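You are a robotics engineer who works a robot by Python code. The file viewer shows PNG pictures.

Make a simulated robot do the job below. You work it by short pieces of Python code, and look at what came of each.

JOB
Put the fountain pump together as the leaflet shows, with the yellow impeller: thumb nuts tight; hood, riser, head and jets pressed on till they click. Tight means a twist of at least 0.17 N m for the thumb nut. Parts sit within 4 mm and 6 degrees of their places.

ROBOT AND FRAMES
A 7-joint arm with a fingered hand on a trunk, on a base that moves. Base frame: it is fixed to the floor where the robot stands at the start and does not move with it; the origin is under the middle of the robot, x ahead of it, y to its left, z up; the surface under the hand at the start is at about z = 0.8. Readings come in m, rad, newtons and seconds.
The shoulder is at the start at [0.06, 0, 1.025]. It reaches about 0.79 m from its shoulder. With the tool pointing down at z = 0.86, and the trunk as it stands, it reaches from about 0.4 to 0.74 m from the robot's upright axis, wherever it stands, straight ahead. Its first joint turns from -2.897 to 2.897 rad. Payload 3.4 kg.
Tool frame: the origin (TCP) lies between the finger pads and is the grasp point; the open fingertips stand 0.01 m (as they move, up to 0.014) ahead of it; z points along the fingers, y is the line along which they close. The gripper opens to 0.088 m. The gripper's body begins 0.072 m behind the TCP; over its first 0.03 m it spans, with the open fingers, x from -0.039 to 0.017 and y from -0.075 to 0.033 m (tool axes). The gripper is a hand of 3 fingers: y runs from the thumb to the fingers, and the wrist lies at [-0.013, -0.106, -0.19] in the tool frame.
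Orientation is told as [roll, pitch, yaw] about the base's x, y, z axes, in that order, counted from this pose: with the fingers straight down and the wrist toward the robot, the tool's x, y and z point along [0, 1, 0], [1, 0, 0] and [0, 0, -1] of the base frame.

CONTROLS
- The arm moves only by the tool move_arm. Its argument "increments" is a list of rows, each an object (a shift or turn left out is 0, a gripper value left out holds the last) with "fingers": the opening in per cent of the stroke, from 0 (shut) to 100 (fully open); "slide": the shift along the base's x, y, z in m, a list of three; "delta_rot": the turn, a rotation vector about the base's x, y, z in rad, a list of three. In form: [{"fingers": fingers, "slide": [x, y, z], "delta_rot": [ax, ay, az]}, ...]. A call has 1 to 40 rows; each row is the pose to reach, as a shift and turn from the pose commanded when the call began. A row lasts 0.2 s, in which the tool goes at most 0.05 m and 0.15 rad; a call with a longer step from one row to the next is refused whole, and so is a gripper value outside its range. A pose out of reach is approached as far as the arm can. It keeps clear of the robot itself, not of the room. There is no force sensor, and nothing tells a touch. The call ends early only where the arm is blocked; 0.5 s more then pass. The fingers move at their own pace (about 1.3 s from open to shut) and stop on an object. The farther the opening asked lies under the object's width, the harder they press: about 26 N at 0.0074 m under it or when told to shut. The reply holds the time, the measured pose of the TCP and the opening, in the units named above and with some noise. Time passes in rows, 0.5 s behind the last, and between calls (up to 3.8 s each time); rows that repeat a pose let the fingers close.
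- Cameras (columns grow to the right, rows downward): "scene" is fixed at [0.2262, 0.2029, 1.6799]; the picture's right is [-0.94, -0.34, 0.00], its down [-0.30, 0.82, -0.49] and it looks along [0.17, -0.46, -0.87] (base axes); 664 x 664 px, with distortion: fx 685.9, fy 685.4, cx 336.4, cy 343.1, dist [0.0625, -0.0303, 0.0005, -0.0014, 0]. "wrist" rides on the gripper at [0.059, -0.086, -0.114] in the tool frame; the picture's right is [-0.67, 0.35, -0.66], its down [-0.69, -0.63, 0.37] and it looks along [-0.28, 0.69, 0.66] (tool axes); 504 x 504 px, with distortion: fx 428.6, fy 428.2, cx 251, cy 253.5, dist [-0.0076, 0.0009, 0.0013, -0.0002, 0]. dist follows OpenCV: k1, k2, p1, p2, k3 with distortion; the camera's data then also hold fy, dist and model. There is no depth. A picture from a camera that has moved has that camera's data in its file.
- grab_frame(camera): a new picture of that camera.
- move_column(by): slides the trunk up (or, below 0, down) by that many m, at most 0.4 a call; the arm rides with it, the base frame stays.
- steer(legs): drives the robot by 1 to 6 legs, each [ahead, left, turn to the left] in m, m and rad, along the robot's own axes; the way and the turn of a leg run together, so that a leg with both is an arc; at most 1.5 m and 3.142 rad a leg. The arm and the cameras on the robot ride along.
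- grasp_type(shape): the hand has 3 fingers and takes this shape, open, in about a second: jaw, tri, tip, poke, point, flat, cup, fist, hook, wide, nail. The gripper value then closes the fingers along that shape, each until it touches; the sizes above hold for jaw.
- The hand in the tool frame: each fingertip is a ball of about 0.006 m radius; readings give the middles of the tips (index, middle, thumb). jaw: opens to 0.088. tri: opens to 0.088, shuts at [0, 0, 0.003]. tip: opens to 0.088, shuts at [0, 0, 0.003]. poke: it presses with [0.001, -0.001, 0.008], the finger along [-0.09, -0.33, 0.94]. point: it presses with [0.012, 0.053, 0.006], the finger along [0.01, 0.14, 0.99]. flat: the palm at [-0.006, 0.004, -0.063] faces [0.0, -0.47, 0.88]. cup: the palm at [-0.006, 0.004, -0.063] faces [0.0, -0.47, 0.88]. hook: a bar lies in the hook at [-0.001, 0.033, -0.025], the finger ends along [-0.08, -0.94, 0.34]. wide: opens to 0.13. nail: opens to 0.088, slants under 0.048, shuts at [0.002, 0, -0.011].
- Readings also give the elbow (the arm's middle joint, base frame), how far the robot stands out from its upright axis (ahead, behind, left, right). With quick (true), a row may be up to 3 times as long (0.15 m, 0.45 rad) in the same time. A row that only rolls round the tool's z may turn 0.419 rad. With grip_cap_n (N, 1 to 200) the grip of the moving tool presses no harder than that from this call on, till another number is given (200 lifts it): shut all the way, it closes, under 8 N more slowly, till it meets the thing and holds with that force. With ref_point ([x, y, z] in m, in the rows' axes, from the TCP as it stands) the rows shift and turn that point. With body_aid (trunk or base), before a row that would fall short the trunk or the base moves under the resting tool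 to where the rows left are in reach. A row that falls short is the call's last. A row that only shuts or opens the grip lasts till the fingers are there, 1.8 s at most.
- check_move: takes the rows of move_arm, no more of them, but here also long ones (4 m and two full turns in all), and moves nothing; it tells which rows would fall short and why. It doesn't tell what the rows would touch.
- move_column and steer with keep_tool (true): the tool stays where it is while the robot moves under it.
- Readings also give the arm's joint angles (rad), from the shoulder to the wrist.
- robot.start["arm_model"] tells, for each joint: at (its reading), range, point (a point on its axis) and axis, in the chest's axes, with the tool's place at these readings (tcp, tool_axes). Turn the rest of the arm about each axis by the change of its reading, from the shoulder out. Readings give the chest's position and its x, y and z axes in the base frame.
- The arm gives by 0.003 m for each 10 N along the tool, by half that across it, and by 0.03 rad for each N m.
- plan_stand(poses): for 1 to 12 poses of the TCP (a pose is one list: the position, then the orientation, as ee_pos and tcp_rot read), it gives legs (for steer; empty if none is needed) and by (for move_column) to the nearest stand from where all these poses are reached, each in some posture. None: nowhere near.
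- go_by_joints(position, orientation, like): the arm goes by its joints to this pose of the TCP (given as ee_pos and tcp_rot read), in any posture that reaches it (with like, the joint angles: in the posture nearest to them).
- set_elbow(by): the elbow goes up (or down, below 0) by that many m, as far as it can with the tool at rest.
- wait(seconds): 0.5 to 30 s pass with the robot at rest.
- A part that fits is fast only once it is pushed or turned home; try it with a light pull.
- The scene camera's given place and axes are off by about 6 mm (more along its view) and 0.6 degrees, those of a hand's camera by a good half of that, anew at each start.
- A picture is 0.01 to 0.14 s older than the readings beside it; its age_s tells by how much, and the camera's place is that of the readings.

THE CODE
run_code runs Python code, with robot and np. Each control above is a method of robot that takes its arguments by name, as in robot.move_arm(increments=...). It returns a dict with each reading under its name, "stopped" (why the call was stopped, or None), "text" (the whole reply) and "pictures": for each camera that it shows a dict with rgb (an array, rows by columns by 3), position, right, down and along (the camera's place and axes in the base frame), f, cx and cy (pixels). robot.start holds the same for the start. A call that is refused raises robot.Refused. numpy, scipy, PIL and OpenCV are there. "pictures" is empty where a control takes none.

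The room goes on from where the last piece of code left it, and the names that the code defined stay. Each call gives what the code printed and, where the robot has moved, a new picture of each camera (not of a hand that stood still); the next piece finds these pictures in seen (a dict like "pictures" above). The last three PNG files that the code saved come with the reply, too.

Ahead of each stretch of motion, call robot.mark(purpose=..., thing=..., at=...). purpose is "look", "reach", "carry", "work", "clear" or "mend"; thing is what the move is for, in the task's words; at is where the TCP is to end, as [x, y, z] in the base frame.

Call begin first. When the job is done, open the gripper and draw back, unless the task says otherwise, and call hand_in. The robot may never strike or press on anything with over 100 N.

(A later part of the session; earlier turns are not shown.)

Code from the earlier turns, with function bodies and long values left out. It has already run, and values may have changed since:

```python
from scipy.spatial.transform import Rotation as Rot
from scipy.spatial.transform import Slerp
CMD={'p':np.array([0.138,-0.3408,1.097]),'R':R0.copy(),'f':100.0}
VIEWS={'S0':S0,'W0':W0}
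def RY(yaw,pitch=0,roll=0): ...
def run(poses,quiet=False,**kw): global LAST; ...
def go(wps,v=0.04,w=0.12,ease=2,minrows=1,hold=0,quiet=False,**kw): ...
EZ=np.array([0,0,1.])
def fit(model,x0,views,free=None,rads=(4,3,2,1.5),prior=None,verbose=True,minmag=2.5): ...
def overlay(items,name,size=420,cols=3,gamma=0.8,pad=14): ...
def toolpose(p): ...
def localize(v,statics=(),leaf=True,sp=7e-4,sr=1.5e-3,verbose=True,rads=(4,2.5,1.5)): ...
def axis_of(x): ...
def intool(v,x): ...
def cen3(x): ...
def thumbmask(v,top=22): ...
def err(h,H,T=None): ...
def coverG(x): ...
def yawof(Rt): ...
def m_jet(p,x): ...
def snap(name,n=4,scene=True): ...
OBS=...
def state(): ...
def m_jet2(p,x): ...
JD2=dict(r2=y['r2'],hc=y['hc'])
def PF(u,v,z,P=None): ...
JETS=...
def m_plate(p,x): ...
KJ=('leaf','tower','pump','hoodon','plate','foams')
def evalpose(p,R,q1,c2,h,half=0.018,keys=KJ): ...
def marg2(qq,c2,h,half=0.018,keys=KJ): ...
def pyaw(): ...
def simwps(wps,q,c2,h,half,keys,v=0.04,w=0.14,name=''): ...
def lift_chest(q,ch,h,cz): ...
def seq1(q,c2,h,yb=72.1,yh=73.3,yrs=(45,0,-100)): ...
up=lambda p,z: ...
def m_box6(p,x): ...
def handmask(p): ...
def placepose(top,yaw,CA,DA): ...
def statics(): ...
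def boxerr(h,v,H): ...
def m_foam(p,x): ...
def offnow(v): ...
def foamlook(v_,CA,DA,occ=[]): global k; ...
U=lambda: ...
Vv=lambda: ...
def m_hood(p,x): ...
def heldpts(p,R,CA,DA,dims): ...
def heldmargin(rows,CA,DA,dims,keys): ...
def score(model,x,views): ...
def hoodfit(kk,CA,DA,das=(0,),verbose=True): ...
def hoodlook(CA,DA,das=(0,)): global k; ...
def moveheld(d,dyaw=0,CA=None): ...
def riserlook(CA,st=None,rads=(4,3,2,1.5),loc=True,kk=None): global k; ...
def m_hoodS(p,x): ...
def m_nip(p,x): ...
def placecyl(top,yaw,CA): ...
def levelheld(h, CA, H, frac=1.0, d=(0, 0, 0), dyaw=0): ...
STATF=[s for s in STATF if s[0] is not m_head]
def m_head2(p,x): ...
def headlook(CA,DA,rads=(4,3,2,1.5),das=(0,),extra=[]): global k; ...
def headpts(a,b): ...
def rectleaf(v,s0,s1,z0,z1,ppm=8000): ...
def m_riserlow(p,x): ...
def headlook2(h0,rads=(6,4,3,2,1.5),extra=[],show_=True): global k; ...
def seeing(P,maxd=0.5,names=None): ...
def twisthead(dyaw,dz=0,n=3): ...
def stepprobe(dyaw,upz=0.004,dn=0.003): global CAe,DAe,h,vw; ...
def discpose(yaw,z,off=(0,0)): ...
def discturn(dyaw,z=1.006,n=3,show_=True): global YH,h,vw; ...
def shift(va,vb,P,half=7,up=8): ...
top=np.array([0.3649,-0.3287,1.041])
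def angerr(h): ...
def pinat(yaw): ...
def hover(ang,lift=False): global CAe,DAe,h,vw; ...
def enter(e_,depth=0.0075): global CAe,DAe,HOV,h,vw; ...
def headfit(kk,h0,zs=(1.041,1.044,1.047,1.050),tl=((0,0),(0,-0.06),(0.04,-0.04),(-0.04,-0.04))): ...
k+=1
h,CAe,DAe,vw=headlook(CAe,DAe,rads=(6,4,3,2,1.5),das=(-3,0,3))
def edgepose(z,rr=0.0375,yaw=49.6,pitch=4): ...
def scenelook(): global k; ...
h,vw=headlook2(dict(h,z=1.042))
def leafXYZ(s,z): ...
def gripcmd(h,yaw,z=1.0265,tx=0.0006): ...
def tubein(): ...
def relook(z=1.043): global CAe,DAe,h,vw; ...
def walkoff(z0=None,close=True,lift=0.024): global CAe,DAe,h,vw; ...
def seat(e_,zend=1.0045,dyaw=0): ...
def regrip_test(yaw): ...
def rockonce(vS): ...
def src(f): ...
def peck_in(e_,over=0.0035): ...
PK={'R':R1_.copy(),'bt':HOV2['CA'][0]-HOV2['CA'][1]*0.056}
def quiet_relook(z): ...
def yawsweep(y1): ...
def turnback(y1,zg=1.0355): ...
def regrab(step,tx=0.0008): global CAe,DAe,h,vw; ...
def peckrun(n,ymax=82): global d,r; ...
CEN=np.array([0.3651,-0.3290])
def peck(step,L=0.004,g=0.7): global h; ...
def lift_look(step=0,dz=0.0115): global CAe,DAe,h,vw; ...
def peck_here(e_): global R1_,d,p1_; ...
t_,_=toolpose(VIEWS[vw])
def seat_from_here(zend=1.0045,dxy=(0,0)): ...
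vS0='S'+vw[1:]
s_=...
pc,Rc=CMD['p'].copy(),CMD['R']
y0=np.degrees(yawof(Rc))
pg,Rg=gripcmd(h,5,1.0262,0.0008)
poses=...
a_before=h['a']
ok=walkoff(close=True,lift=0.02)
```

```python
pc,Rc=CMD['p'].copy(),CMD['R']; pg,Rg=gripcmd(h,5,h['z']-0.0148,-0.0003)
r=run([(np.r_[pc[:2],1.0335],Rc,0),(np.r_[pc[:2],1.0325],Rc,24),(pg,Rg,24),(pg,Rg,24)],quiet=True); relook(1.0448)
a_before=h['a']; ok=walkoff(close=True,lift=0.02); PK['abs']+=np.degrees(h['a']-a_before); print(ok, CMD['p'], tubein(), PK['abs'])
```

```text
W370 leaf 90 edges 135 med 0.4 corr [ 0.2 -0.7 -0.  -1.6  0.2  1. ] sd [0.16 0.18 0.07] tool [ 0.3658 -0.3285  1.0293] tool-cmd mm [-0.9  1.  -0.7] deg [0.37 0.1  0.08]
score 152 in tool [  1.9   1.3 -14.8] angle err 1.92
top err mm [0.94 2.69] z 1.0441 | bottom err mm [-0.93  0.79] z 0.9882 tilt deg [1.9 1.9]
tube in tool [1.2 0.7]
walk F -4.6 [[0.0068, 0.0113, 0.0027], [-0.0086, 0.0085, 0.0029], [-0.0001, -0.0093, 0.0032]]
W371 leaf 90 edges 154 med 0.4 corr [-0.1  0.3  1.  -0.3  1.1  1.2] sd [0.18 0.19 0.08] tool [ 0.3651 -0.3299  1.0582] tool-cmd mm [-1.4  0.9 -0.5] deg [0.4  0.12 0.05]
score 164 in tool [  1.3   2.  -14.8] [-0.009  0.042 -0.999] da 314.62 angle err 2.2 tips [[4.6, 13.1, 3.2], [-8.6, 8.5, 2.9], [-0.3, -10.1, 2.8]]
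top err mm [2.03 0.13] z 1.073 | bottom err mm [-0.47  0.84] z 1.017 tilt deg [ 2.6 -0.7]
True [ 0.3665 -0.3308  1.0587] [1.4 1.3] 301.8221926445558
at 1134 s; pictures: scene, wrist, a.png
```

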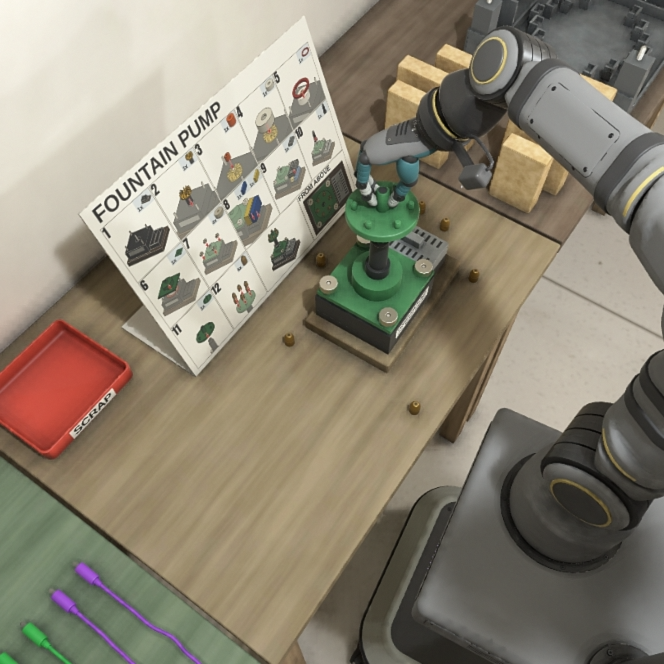

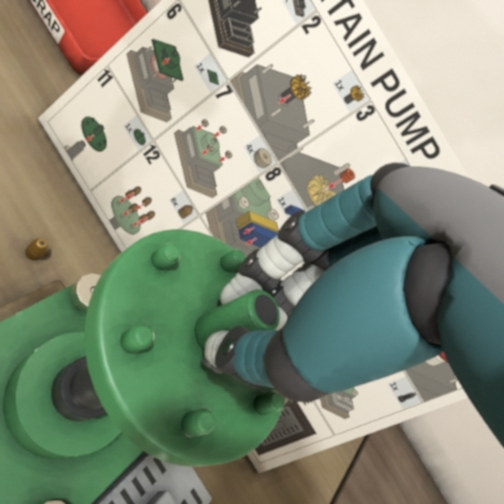

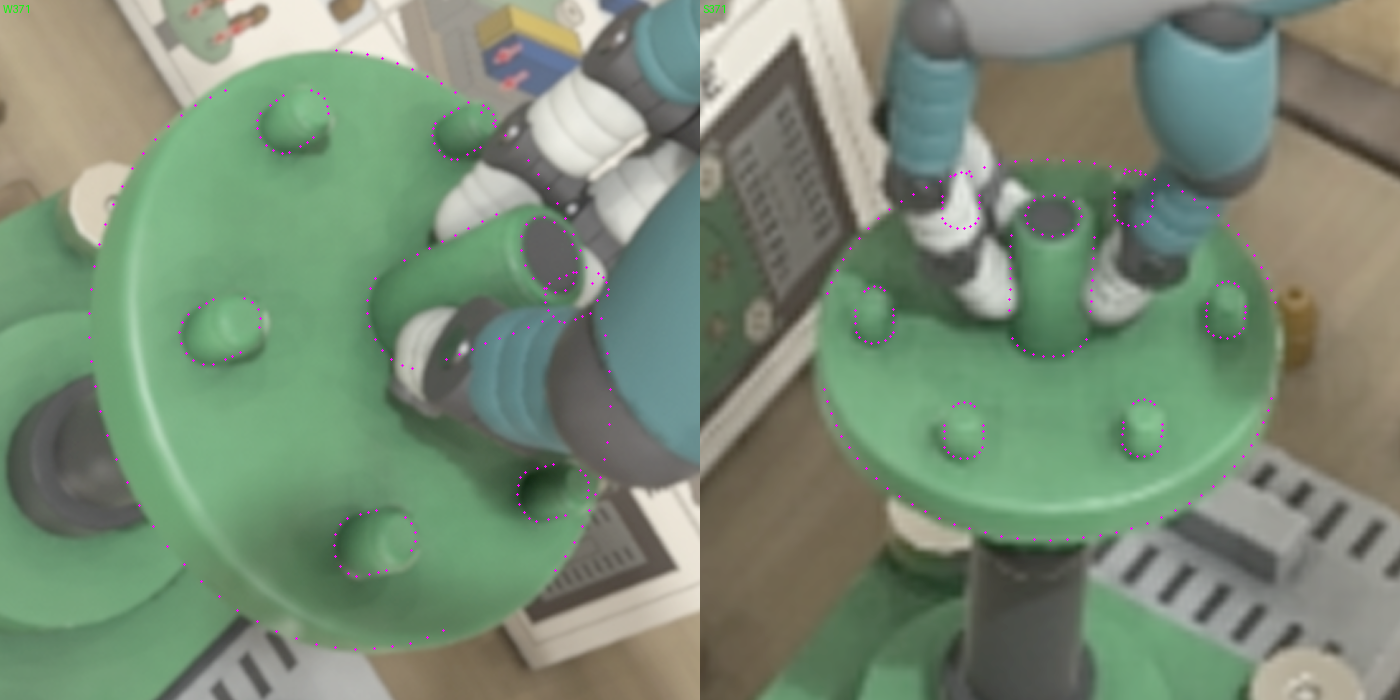

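```python
robot.mark(purpose='mend',thing='head (find the angle at which it slides on)',at=[0.365,-0.329,1.033])
a_before=h['a']; e_=hover(12.5); PK['abs']+=np.degrees(h['a']-a_before)
e_=cen3(h)-0.056*axis_of(h)-np.r_[CEN,0.9974]
peck_here(e_)
peckrun(3)
```

```text
W372 leaf 90 edges 144 med 0.35 corr [ 0.7  0.5  0.5  0.5 -0.4 -1.6] sd [0.18 0.19 0.09] tool [ 0.3648 -0.3309  1.0413] tool-cmd mm [-0.6  0.3 -0.8] deg [0.27 0.17 0.05]
score 164 in tool [  1.2   2.1 -14.7] [-0.016  0.042 -0.999] da 314.49 angle err 12.38 tips [[4.6, 13.1, 3.2], [-8.6, 8.5, 2.9], [-0.3, -10.1, 2.8]]
top err mm [ 0.91 -0.4 ] z 1.056 | bottom err mm [ 0.78 -0.39] z 1.0 tilt deg [ 0.1 -0. ]
peck F 3.2 [[0.0046, 0.0131, 0.0032], [-0.0086, 0.0085, 0.0029], [-0.0003, -0.0101, 0.0028]]
abs 312.0 depth 5.8 bot [-0.1  0.3] tilt [-1.6 -1.7] [1.2 1.5]
W374 hand 28.0 abs 324.6 depth 4.6 F 13.1 dz 2.6 bot [-0.   0.1] tilt [ 1. -0.] in tool [  0.4   2.7 -15.1]  164 
W375 hand 40.2 abs 336.5 depth 5.5 F 2.8 dz 1.4 bot [-0.  -0.2] tilt [-2.1  0.8] in tool [  1.1   2.1 -15.4]  162 
W376 hand 52.3 abs 349.0 depth 5.2 F 6.8 dz 2.0 bot [ 0.4 -0.1] tilt [0. 1.] in tool [  0.8   2.9 -15.1]  165
at 1141 s; pictures: scene, wrist, a.png
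```

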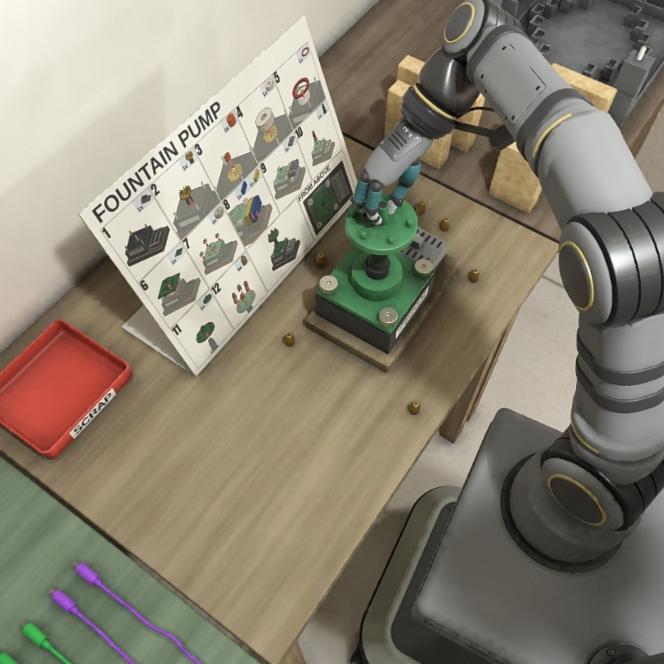

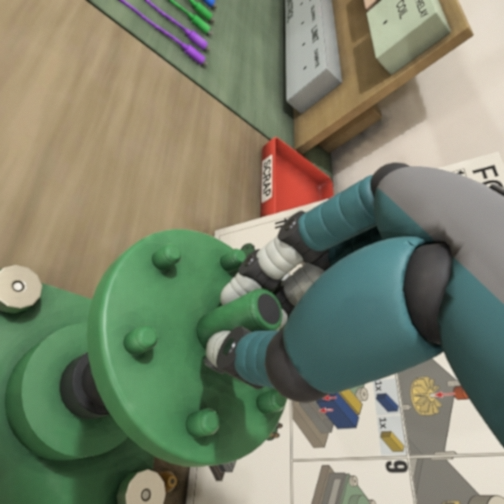

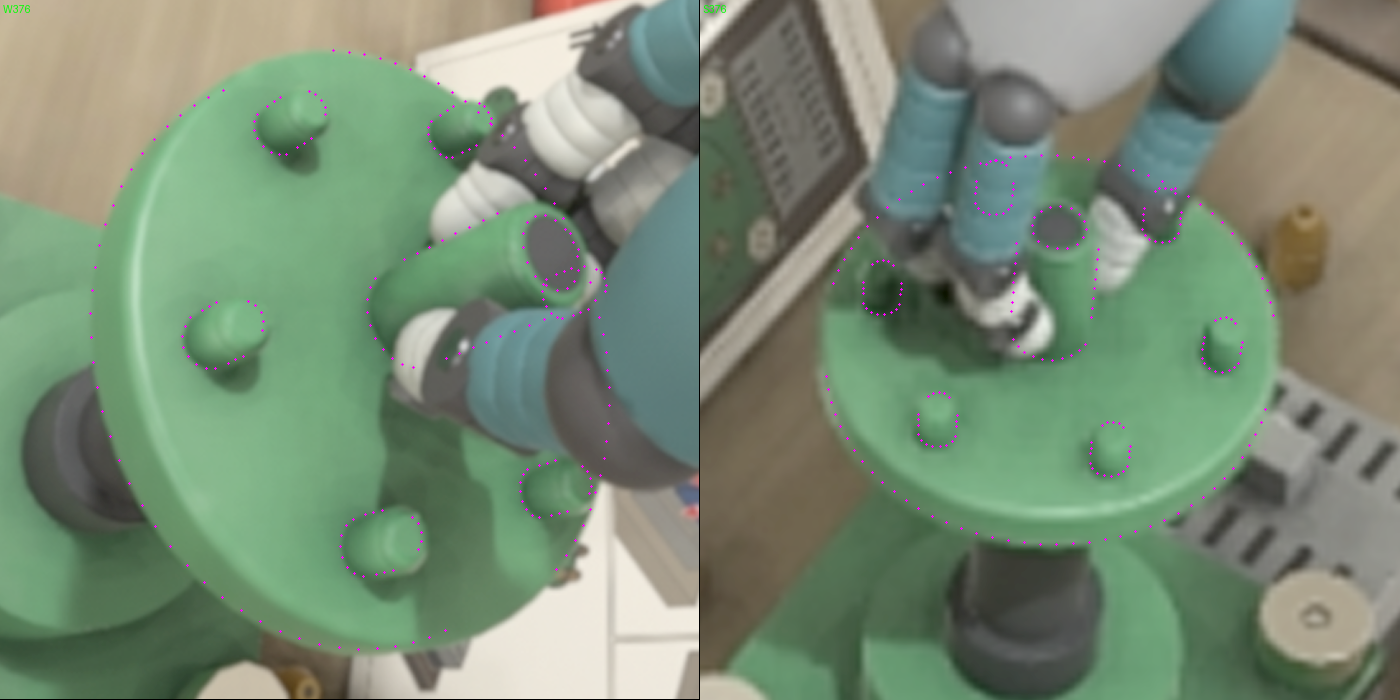

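```python
robot.mark(purpose='work',thing='head (press home)',at=[0.365,-0.329,1.019])
e_=lift_look(11.2); print(PK['abs'],angerr(h))
if np.linalg.norm(e_[:2])<0.004 and e_[2]>0.001: peck_here(e_)
t_,_=toolpose(VIEWS[vw]); print('tool-cmd',np.round(1000*(t_-CMD['p']),1),angerr(h))
```

```text
Traceback (most recent call last):
  File "code389", line 2, in <module>
    e_=lift_look(11.2); print(PK['abs'],angerr(h))
  File "code381", line 4, in lift_look
    r=run([(b+EZ*0.008-PK['R']@PK['bt'],PK['R'],0),(b+EZ*dz-Rr@PK['bt'],Rr,0),(b+EZ*dz-Rr@PK['bt'],Rr,0)],quiet=True)
  File "code7", line 36, in run
    r=robot.move_arm(increments=torows(ch),**kw)
Refused: row 2 steps farther than a row can; nothing moved
at 1141 s; pictures: scene, wrist
```

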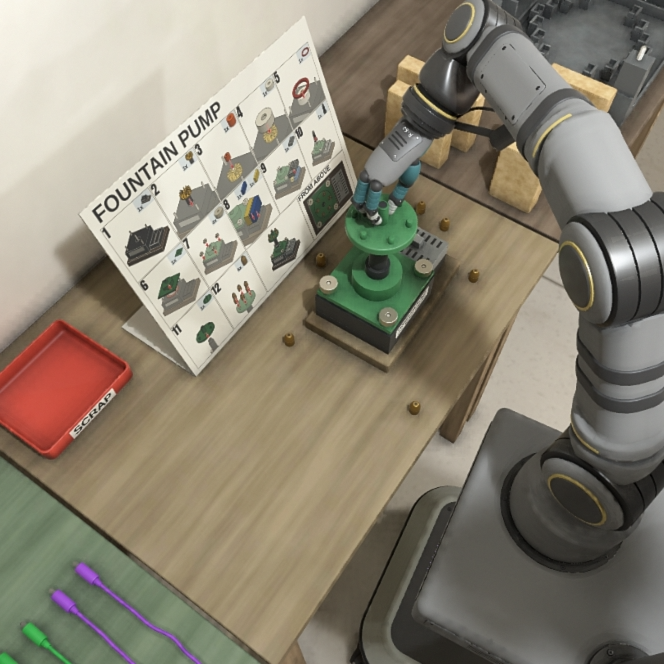

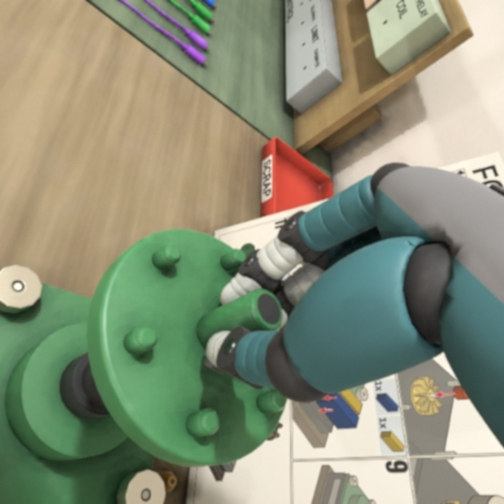

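```python
def lift_look(step=0,dz=0.0115):
    global h,CAe,DAe,vw
    Rr=Rot.from_rotvec(EZ*np.radians(step)).as_matrix()@PK['R']; Rm=Rot.from_rotvec(EZ*np.radians(step/2)).as_matrix()@PK['R']; b=PK['b']
    r=run([(b+EZ*0.008-PK['R']@PK['bt'],PK['R'],0),(b+EZ*dz-Rm@PK['bt'],Rm,0),(b+EZ*dz-Rr@PK['bt'],Rr,0)],quiet=True)
    a0=h['a']; h,CAe,DAe,vw=headlook(CAe,DAe,rads=(9,6,4,3,2,1.5),das=(-4,0,4)); PK['abs']+=np.degrees(h['a']-a0); return err(h,0.056,np.r_[CEN,0.9974])
e_=lift_look(11.2); print(PK['abs'],angerr(h))
if np.linalg.norm(e_[:2])<0.004 and e_[2]>0.001: peck_here(e_)
t_,_=toolpose(VIEWS[vw]); print('tool-cmd',np.round(1000*(t_-CMD['p']),1),angerr(h))
```

```text
W377 leaf 16 edges 58 med 0.31 corr [ 0.1  0.7  0.6  2.3 -0.5 -3.4] sd [0.26 0.19 0.14] tool [ 0.3664 -0.3308  1.0412] tool-cmd mm [-0.8  0.1 -1.4] deg [ 0.03  0.26 -0.14]
score 146 in tool [  0.8   2.8 -14.6] [-0.013  0.056 -0.998] da 315.66 angle err 1.56 tips [[4.6, 13.1, 3.2], [-9.9, 8.8, 2.4], [-0.3, -10.1, 2.8]]
top err mm [1.41 0.69] z 1.0558 | bottom err mm [ 0.91 -0.66] z 0.9998 tilt deg [0.5 1.4]
359.77884917620486 1.564153631961915
peck F 5.4 [[0.0046, 0.0131, 0.0032], [-0.0099, 0.0088, 0.0024], [-0.0003, -0.0101, 0.0028]]
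abs 359.8 depth 4.4 bot [ 0.3 -0.6] tilt [-1.6  0.3] [1.  1.7]
tool-cmd [-1.6 -0.2  2. ] 1.8208738993830593
at 1143 s; pictures: scene, wrist, a.png
```

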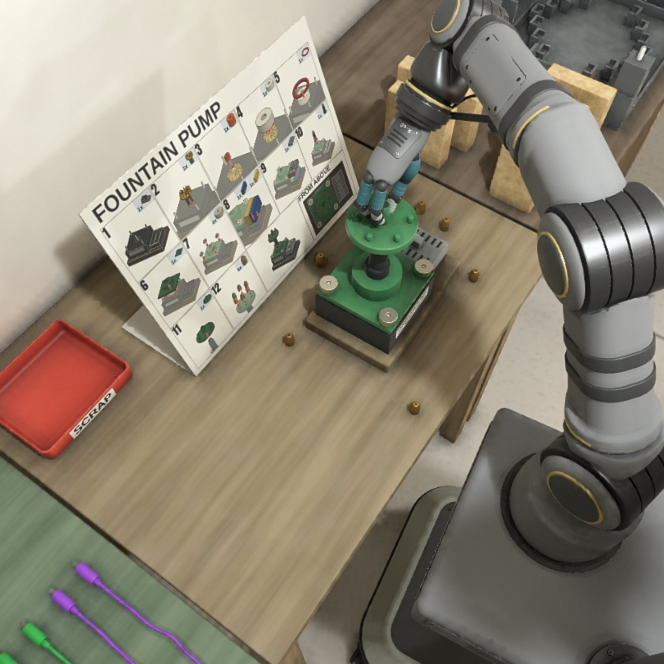

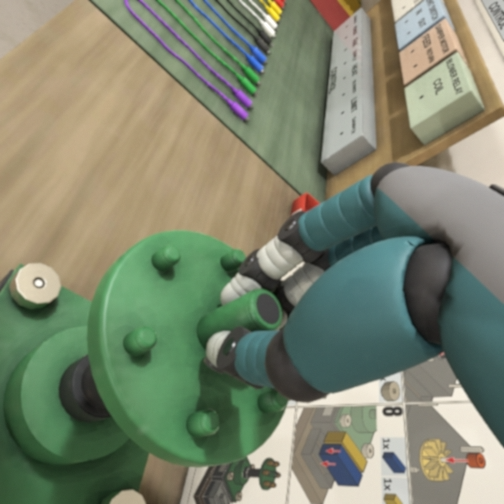

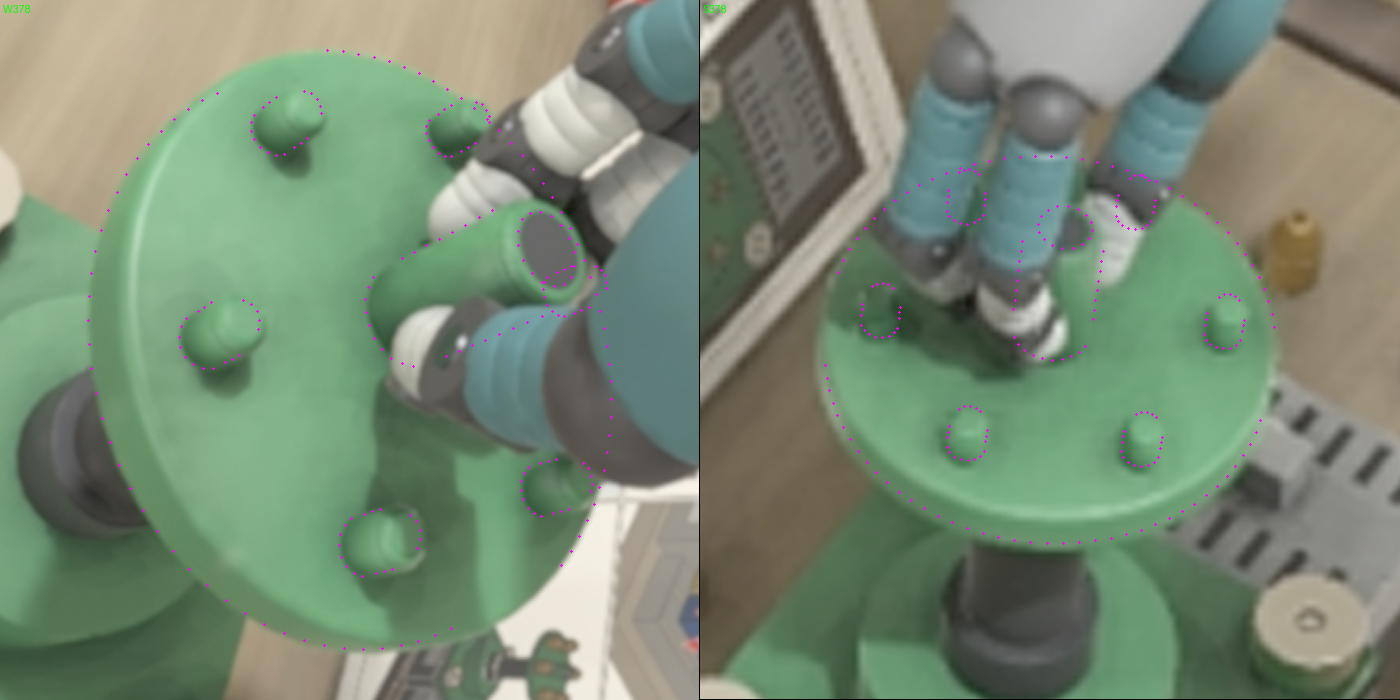

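```python
CMD_R=CMD['R']
def seat_from_here(zend=1.0045,dxy=(0,0),dyaw=0):
    yaw=np.degrees(yawof(CMD['R']))+dyaw; pc,Rc=CMD['p'].copy(),CMD['R']; t_,_=toolpose(VIEWS[vw]); off=(t_-pc)*[1,1,0]
    Rl=RY(yaw,0.4,0.4); ti=tubein()/1000
    pe=np.r_[CEN+np.array(dxy),0]-Rl@np.array([np.clip(ti[0],-0.003,0.002),ti[1],0])-(0.5*off+0.5*np.array([-0.0020,0.0010,0])); sl=Slerp([0,1],Rot.from_matrix([Rc,Rl]))
    n=int(np.ceil((pc[2]-zend)/0.004)); zs=list(np.linspace(pc[2],zend,n+1)[1:]); poses=[]
    for i,z in enumerate(zs):
        f_=min(1,(i+1)/min(2,n)); poses.append((np.r_[(pc*(1-f_)+pe*f_)[:2],z],sl(min(1,(i+1)/min(4,n))).as_matrix(),0))
    print(np.round(pc,4),np.round(pe,4))
    r=run(poses,quiet=True); print('press F',round((r['ee_pos'][2]-CMD['p'][2])/0.0003,1), r['fingertips']); relook(1.043); print('depth',round(1000*(0.9974-(h['z']-0.056)),1))
seat_from_here(1.0135,dyaw=-1.2)
```

```text
[ 0.3659 -0.3313  1.0317] [ 0.367  -0.3313  0.    ]
press F 31.3 [[0.0048, 0.0117, 0.0028], [-0.009, 0.0076, 0.0019], [-0.0008, -0.0108, 0.0018]]
W379 leaf 17 edges 59 med 0.54 corr [ 0.  -0.1  0.8 -1.5  0.7 -0.1] sd [0.25 0.21 0.15] tool [ 0.3654 -0.3305  1.0222] tool-cmd mm [-1.6  0.9  8.7] deg [-0.01 -0.19  0.04]
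score 162 in tool [  0.8   1.2 -17.5] angle err 2.46
top err mm [-0.6   0.31] z 1.0397 | bottom err mm [-0.71  0.39] z 0.9837 tilt deg [ 0.1 -0.1]
tube in tool [0.8 1.3]
depth 13.7
at 1145 s; pictures: scene, wrist, a.png
```

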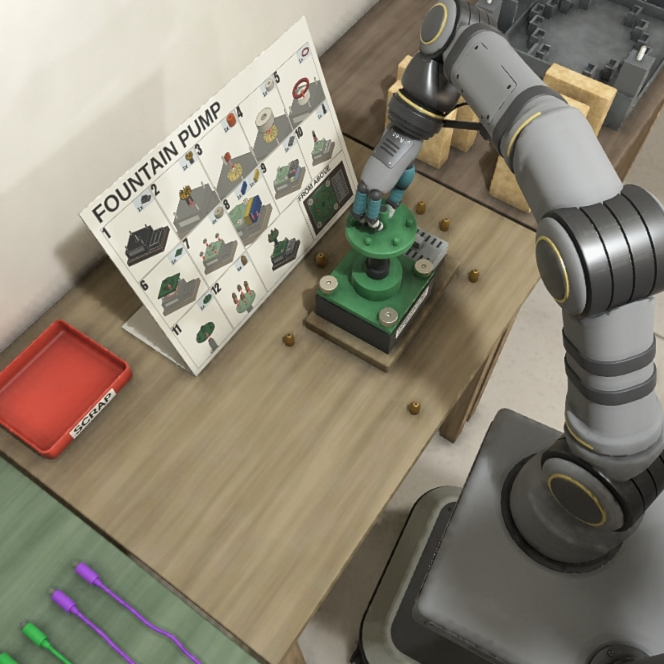

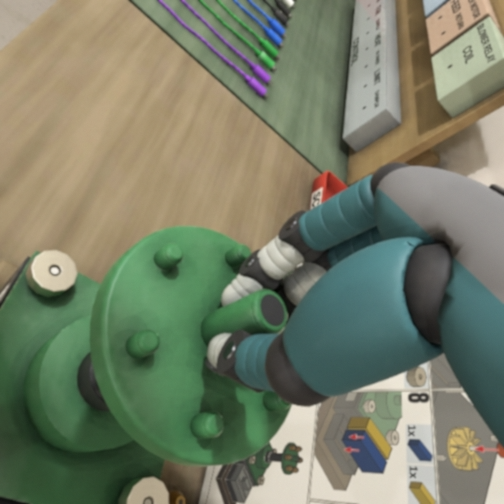

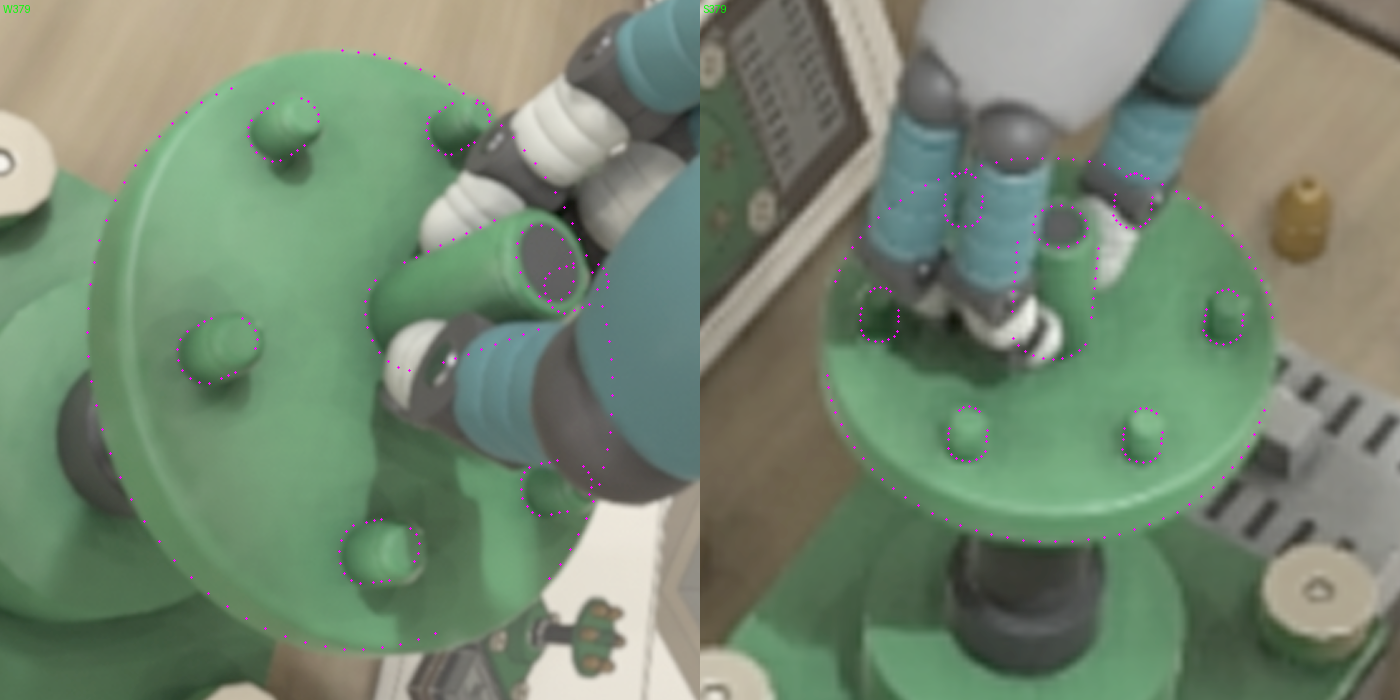

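```python
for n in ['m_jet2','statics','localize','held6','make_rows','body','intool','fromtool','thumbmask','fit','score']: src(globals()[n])
print(JD2); print(JETS); print(type(STATF),[(m.__name__,{a:round(float(b),4) for a,b in x.items()}) for m,x in STATF]); print(KJ)
for z in (0.85,0.9,0.95,1.0,1.02,1.04,1.06): print(z,[round(float(OBS['tower'](np.array([[0.365+dx,-0.329,z]]))[0]),4) for dx in (0,0.03,0.06,0.1)])
```

```text
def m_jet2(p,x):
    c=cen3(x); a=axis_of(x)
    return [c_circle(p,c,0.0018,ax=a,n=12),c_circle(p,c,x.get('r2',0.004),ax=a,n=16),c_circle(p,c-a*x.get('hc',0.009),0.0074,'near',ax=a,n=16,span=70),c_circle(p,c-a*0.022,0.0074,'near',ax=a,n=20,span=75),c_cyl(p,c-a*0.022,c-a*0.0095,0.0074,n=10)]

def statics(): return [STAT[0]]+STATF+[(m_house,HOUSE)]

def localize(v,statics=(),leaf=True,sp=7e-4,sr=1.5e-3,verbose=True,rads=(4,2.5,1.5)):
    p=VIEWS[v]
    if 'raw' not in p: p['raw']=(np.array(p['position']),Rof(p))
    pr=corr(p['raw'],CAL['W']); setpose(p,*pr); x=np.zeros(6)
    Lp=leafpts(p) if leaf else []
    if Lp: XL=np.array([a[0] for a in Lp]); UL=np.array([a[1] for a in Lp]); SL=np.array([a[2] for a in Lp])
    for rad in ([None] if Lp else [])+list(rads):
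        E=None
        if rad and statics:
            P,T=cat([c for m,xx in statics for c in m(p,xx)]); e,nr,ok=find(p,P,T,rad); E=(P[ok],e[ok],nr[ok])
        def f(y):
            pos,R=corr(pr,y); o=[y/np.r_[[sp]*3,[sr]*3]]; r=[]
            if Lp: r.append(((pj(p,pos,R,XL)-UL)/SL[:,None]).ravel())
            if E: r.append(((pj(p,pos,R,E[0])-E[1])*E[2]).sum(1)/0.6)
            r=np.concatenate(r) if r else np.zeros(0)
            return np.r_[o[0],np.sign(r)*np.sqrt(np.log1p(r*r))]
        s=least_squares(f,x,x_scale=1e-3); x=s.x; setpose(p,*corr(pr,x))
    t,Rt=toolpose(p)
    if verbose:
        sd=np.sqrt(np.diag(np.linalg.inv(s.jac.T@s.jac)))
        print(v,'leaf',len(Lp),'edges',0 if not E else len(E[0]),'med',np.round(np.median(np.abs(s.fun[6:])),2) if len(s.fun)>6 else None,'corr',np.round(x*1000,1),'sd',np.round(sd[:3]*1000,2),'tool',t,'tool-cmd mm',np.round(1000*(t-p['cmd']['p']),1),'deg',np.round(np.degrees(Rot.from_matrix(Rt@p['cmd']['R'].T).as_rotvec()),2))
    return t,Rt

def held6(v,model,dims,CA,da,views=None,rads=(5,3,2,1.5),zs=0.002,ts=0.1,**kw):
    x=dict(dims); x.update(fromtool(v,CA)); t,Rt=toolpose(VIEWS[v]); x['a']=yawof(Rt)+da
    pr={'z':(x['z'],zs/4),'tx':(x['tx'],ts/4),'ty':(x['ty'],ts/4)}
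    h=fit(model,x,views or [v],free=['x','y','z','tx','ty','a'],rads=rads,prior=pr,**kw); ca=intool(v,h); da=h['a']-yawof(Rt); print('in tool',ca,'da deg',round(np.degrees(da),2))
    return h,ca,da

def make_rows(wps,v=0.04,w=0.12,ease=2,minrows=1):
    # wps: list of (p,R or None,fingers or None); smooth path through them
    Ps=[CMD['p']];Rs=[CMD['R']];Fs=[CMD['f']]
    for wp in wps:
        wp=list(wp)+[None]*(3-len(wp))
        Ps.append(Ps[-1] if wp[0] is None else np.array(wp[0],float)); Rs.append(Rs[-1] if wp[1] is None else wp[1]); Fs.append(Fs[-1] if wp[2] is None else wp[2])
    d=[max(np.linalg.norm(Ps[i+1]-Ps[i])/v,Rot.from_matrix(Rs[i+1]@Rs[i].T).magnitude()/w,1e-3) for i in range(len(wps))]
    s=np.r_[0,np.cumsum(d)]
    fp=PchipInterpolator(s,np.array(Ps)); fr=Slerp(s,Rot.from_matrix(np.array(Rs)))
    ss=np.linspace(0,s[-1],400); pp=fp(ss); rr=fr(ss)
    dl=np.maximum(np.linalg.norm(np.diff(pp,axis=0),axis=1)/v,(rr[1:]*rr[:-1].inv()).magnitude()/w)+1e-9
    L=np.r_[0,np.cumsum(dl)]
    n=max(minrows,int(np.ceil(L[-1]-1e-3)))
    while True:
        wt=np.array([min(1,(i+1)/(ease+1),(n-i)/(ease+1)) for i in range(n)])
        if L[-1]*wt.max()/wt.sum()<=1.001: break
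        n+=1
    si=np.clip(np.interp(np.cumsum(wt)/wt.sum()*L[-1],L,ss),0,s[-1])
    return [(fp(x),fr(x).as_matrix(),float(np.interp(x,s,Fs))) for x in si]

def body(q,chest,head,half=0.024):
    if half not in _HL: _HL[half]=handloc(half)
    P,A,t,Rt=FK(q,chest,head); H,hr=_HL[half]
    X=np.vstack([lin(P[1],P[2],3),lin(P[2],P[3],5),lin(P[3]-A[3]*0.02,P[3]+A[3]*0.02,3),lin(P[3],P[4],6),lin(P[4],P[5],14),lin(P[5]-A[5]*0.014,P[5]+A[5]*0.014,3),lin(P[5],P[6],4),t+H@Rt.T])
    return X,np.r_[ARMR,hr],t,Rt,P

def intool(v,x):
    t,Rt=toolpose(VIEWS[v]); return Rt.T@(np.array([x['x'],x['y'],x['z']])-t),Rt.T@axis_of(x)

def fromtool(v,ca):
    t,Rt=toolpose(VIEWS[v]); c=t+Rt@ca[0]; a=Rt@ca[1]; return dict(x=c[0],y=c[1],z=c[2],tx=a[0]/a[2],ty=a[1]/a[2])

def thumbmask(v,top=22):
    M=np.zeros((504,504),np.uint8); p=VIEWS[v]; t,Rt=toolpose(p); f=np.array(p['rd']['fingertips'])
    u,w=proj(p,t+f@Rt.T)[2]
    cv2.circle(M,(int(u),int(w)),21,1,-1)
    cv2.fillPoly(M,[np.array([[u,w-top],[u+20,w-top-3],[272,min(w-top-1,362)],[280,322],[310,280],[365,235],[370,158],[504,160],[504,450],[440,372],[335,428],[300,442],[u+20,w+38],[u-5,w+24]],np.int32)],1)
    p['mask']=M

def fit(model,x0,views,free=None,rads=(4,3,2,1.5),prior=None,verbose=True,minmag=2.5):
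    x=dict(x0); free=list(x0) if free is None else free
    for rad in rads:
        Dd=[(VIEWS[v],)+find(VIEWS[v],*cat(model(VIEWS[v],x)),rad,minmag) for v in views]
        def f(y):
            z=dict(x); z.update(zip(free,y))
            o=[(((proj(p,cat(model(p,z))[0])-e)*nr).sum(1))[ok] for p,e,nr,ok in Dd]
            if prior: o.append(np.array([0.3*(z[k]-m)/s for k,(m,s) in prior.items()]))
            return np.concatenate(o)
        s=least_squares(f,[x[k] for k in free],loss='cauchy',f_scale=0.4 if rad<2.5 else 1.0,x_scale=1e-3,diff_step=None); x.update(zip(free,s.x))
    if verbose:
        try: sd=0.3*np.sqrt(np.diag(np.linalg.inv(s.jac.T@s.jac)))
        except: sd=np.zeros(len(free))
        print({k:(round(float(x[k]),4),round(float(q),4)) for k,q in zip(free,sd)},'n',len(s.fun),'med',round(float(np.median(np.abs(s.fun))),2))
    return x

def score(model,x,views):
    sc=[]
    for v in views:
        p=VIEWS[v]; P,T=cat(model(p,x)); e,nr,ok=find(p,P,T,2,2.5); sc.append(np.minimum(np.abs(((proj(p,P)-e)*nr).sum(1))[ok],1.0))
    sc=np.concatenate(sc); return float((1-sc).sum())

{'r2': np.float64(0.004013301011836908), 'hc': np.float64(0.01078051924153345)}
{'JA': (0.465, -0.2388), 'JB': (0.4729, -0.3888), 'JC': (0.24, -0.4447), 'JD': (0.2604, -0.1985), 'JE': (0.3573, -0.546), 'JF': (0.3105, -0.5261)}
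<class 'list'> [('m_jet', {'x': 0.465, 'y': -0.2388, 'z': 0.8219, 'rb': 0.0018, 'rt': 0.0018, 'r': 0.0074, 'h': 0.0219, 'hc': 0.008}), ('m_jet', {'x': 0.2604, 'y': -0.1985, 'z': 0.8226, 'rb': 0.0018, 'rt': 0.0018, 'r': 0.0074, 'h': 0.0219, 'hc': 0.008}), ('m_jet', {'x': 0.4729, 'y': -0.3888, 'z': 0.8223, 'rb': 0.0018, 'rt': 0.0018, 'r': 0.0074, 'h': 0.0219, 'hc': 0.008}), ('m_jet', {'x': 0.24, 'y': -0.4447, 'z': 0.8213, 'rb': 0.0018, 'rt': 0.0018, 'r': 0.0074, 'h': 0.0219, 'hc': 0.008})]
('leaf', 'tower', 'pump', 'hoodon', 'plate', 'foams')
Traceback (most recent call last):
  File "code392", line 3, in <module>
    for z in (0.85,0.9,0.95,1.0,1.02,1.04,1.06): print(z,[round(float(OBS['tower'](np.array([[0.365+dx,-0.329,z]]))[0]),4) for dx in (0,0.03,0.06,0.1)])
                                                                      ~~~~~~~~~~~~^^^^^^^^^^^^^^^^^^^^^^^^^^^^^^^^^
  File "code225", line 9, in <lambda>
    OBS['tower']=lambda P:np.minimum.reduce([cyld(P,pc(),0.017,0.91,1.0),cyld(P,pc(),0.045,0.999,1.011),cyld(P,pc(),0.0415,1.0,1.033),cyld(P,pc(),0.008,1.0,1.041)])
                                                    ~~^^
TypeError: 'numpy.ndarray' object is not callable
at 1145 s; pictures: none, as the robot has not moved
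```

```python
import linecache,re
allsrc={n:''.join(v[2]) for n,v in linecache.cache.items() if n.startswith('code') and len(v)>2}
print(len(allsrc))
for n,s in allsrc.items():
    for m in re.finditer(r'(?m)^(def pc\(.*|pc=lambda.*|.*; ?pc=lambda.*)$',s): print(n,m.group(0))
# any other function names overwritten by data?
defs=set()
for n,s in allsrc.items(): defs|=set(re.findall(r'(?m)^def (\w+)\(',s))|set(re.findall(r'(?m)^(\w+)=lambda',s))
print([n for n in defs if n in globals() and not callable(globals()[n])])
for n in sorted(allsrc,key=lambda s:int(s[4:])):
    if 'm_jet2' in allsrc[n] and ('go(' in allsrc[n] or 'run(' in allsrc[n]): print('#####',n); print(allsrc[n][:1500])
```

```text
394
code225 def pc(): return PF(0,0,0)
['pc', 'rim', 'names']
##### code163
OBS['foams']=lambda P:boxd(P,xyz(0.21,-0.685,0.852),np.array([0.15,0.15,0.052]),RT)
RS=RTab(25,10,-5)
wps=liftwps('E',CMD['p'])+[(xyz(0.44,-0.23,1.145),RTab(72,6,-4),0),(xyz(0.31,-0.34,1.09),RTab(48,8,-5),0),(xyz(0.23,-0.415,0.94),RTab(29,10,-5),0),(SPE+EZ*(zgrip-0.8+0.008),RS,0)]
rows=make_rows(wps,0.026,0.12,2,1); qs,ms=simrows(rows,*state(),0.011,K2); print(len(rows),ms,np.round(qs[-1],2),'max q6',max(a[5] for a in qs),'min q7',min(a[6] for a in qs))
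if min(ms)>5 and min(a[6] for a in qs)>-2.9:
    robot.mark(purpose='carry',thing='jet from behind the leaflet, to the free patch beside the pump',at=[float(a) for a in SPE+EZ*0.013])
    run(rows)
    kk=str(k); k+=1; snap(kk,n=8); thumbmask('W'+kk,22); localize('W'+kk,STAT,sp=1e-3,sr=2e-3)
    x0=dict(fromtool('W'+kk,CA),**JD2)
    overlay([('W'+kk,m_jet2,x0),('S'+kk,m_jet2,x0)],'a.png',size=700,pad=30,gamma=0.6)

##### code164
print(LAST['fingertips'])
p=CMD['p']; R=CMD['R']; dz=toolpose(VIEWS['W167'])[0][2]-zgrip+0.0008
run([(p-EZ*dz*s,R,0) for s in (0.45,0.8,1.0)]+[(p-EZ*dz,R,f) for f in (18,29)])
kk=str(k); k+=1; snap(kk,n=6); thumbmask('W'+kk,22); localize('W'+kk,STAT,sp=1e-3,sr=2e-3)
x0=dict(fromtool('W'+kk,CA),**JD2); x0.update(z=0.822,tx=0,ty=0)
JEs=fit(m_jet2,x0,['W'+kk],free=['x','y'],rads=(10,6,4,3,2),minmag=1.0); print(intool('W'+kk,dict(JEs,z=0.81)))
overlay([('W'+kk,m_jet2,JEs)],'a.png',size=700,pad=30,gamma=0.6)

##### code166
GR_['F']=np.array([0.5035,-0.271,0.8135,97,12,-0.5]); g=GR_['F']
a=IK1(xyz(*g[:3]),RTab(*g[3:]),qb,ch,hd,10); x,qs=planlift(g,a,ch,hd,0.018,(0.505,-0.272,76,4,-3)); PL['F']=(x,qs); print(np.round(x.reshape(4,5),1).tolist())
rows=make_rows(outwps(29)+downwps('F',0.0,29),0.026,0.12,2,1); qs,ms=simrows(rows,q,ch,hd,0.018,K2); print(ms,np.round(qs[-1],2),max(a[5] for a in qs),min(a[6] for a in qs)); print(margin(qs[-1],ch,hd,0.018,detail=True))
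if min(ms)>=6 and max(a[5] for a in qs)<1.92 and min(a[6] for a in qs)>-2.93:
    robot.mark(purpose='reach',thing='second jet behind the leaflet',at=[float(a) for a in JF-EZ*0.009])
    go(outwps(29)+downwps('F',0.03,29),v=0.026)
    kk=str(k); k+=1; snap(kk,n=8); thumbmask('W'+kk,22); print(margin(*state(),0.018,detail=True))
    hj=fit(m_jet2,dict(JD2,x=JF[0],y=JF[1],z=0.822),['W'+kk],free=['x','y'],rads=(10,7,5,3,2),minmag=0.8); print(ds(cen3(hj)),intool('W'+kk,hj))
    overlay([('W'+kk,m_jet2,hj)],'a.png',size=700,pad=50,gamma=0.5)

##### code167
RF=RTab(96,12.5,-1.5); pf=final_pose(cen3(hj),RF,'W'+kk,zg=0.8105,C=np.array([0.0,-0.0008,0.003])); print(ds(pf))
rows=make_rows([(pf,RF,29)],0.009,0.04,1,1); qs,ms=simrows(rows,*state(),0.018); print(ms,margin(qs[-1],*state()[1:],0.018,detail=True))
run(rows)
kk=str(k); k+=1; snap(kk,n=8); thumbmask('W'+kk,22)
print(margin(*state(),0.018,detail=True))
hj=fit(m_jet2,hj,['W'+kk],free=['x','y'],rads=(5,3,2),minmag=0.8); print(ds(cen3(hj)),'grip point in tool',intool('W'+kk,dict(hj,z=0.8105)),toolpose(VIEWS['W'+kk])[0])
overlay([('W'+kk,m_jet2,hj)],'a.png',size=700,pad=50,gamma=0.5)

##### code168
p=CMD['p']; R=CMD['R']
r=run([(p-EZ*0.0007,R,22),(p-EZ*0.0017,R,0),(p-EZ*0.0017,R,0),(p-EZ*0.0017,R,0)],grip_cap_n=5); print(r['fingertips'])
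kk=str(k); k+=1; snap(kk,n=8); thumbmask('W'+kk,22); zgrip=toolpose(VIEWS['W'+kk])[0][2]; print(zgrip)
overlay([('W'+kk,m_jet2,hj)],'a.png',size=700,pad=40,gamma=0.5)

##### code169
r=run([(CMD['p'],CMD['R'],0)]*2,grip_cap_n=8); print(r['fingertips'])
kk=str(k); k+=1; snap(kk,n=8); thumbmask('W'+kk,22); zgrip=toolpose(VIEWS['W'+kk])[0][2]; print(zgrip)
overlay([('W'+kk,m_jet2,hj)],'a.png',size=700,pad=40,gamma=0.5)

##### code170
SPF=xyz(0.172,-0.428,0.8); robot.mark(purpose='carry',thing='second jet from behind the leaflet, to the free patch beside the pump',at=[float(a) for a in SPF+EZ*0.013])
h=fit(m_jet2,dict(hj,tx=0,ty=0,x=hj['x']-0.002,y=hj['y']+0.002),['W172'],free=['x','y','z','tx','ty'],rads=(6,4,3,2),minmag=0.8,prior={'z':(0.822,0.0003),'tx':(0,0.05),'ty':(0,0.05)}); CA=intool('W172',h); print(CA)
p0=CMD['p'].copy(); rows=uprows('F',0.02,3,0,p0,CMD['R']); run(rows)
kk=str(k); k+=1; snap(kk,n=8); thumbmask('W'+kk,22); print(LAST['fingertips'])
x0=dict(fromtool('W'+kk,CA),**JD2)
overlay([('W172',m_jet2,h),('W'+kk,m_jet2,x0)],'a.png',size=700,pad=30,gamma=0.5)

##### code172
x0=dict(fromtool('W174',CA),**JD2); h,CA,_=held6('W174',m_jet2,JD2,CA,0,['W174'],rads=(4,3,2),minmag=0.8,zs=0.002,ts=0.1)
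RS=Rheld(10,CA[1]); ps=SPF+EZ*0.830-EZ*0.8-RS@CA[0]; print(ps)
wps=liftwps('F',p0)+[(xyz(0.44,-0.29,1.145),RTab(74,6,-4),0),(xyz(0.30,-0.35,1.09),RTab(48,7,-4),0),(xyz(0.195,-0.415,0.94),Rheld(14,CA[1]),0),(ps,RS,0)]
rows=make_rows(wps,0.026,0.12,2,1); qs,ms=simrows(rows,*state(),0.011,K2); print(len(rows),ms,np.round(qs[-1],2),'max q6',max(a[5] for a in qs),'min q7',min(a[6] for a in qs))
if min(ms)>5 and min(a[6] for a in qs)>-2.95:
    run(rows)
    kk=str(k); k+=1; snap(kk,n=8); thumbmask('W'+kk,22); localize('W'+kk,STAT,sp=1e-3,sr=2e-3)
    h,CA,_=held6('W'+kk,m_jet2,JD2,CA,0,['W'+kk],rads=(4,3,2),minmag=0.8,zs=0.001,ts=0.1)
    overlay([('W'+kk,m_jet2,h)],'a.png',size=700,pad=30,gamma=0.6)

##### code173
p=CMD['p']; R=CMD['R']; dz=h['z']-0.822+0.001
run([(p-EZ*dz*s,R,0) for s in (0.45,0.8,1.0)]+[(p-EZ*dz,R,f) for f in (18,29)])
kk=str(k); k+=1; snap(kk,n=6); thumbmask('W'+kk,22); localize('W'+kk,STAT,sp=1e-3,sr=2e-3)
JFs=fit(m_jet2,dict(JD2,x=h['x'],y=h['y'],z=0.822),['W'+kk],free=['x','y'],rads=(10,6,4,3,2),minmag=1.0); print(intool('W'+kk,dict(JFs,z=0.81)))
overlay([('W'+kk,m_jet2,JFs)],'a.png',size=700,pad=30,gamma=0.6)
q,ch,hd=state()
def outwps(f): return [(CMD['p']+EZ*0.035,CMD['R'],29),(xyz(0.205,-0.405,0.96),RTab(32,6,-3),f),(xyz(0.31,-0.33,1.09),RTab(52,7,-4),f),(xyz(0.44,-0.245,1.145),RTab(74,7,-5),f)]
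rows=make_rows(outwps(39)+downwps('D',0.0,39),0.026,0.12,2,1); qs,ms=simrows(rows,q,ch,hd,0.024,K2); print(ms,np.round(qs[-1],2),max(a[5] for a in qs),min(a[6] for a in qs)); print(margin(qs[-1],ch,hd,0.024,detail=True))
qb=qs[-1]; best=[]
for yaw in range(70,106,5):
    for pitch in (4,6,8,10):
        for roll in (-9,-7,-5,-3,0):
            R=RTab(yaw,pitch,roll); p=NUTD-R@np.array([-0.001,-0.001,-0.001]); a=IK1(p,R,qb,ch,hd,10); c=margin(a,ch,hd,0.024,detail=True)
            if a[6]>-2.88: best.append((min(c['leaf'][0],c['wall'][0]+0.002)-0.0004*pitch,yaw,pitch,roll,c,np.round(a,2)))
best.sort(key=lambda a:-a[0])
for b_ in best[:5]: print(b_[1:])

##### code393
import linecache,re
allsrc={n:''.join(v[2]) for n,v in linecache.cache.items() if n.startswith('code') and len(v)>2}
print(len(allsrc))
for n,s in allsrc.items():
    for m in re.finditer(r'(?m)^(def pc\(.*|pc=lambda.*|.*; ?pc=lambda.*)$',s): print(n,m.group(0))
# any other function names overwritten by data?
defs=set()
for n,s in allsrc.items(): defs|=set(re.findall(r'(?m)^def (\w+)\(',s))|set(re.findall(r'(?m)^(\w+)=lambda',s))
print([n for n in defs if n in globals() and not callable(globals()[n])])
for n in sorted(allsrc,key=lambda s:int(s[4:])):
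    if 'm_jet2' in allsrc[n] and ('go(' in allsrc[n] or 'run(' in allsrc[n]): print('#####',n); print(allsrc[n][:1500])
at 1145 s; pictures: none, as the robot has not moved
```

```python
def pc(): return PF(0,0,0)
HEAD=dict(h); print({a_:round(float(b_),4) for a_,b_ in HEAD.items()})
def spigot(th,H=None):
    H=HEAD if H is None else H; G,_=coverG(H); best=None
    for i in range(6):
        A=G(H['rc']*np.cos(i*np.pi/3),H['rc']*np.sin(i*np.pi/3),-H['ht']); an=np.degrees(np.arctan2(A[1]-H['y'],A[0]-H['x'])); e=abs((an-th+180)%360-180)
        if best is None or e<best[0]: best=(e,A)
    return np.array(best[1])
for th in (140,80,20,-40,-100,-160): print(th,np.round(spigot(th),4))
JX=np.array([0.0025,0.0,0.0])
def jetpose(xy,yaw,z,pitch=0,roll=0):
    R_=RY(yaw,pitch,roll); return np.array([xy[0],xy[1],z])-R_@JX,R_
q_,c2_,hd_=state(); KJ2=('leaf','tower','pump','hoodon','plate','foams')
def W(x,y,z,yaw,f): return (np.array([x,y,z]),RY(yaw),f)
def inwps(j,yaw,z=0.827):
    x,y=JETS[j]; u=np.array([x-0.365,y+0.329]); u/=np.linalg.norm(u); return [(np.array([x,y,0.90]),RY(yaw),29),jetpose(JETS[j],yaw,z)+(29,)]
qs=simwps([W(0.365,-0.33,1.058,64,29),W(0.30,-0.245,1.045,65,29)]+inwps('JD',65,0.812),q_,c2_,hd_,0.018,KJ2,name='to JD')
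s_=spigot(140); qs=simwps([W(0.2604,-0.1985,0.90,65,0),W(0.285,-0.235,1.02,58,0),W(s_[0]-0.008,s_[1]+0.01,1.05,52,0),jetpose(s_,50,1.036)+(0,)],qs,c2_,hd_,0.012,('leaf','tower','pump','hoodon','plate'),name='JD->140')
```

```text
{'rbore': 0.0051, 'rt': 0.0078, 'ht': 0.03, 'rd': 0.0442, 'td': 0.0106, 'rc': 0.0337, 'rp': 0.0037, 'hp': 0.009, 'rpt': 0.0024, 'x': 0.3654, 'y': -0.329, 'z': 1.0397, 'tx': 0.002, 'ty': -0.0015, 'a': 6.6311}
140 [ 0.3396 -0.3073  1.0098]
80 [ 0.3712 -0.2958  1.0097]
20 [ 0.397  -0.3175  1.0097]
-40 [ 0.3911 -0.3506  1.0096]
-100 [ 0.3595 -0.3621  1.0097]
-160 [ 0.3337 -0.3404  1.0098]
to JD 11 {'arm': (46, 'tower', 11), 'body': (38, 'pump', 11), 'fing': (-1, 'tower', 1)} lim 0.1 q6 0.99 step 0.2 [ 0.22  0.19 -0.48  2.46  0.85  0.99 -2.61]
JD->140 10 {'arm': (48, 'tower', 1), 'body': (45, 'tower', 10), 'fing': (-7, 'tower', 10)} lim 0.1 q6 1.02 step 0.16 [ 0.24  0.1  -0.57  1.71  0.68  1.53 -1.89]
at 1145 s; pictures: none, as the robot has not moved
```

```python
robot.mark(purpose='clear',thing='head',at=[0.365,-0.33,1.058])
p0_,Rc=CMD['p'].copy(),CMD['R']
rows=[(np.r_[p0_[:2],1.018],Rc,0),(np.r_[p0_[:2],1.0215],Rc,0),(np.r_[p0_[:2],1.0215],Rc,29),(np.r_[p0_[:2],1.024],Rc,29),(np.r_[p0_[:2],1.04],Rc,29),(np.r_[p0_[:2]+[-0.002,0.003],1.06],Rc,29)]
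run(rows,quiet=True,grip_cap_n=9)
robot.mark(purpose='reach',thing='jet 1',at=[0.2604,-0.1985,0.812])
r=go([W(0.30,-0.245,1.055,65,29)]+inwps('JD',65),v=0.035,w=0.14,ease=1,quiet=True)
def jetlook(j,rads=(10,7,5,3,2),others=True):
    global k
    kk=str(k); k+=1; snap(kk,n=6); v='W'+kk; thumbmask(v,22)
    localize(v,[s for s in statics() if not(s[0] is m_jet and np.hypot(s[1]['x']-JETS[j][0],s[1]['y']-JETS[j][1])<0.01)],sp=7e-4,sr=1.5e-3)
    hj=fit(m_jet2,dict(JD2,x=JETS[j][0],y=JETS[j][1],z=0.822),[v],free=['x','y'],rads=rads,minmag=1.0); print('jet in tool',np.round(1000*intool(v,hj)[0],1))
    overlay([(v,m_jet2,hj)],'a.png',size=700,pad=50,gamma=0.6); return hj,v
hj,vj=jetlook('JD')
print('head shift',shift('S379','S'+vj[1:],top,6,16))
```

```text
W380 leaf 0 edges 43 med 0.3 corr [-0.1 -0.2 -0.2 -0.2 -0.   0. ] sd [0.46 0.47 0.59] tool [ 0.2583 -0.1992  0.8284] tool-cmd mm [-4.3  0.3  1.4] deg [-0.13  0.37  0.03]
{'x': (0.26, 0.0), 'y': (-0.1985, 0.0)} n 60 med 0.23
jet in tool [-1.2  1.4  6.4]
head shift (array([-0.69,  0.  ]), 0.493)
at 1150 s; pictures: scene, wrist, a.png
```

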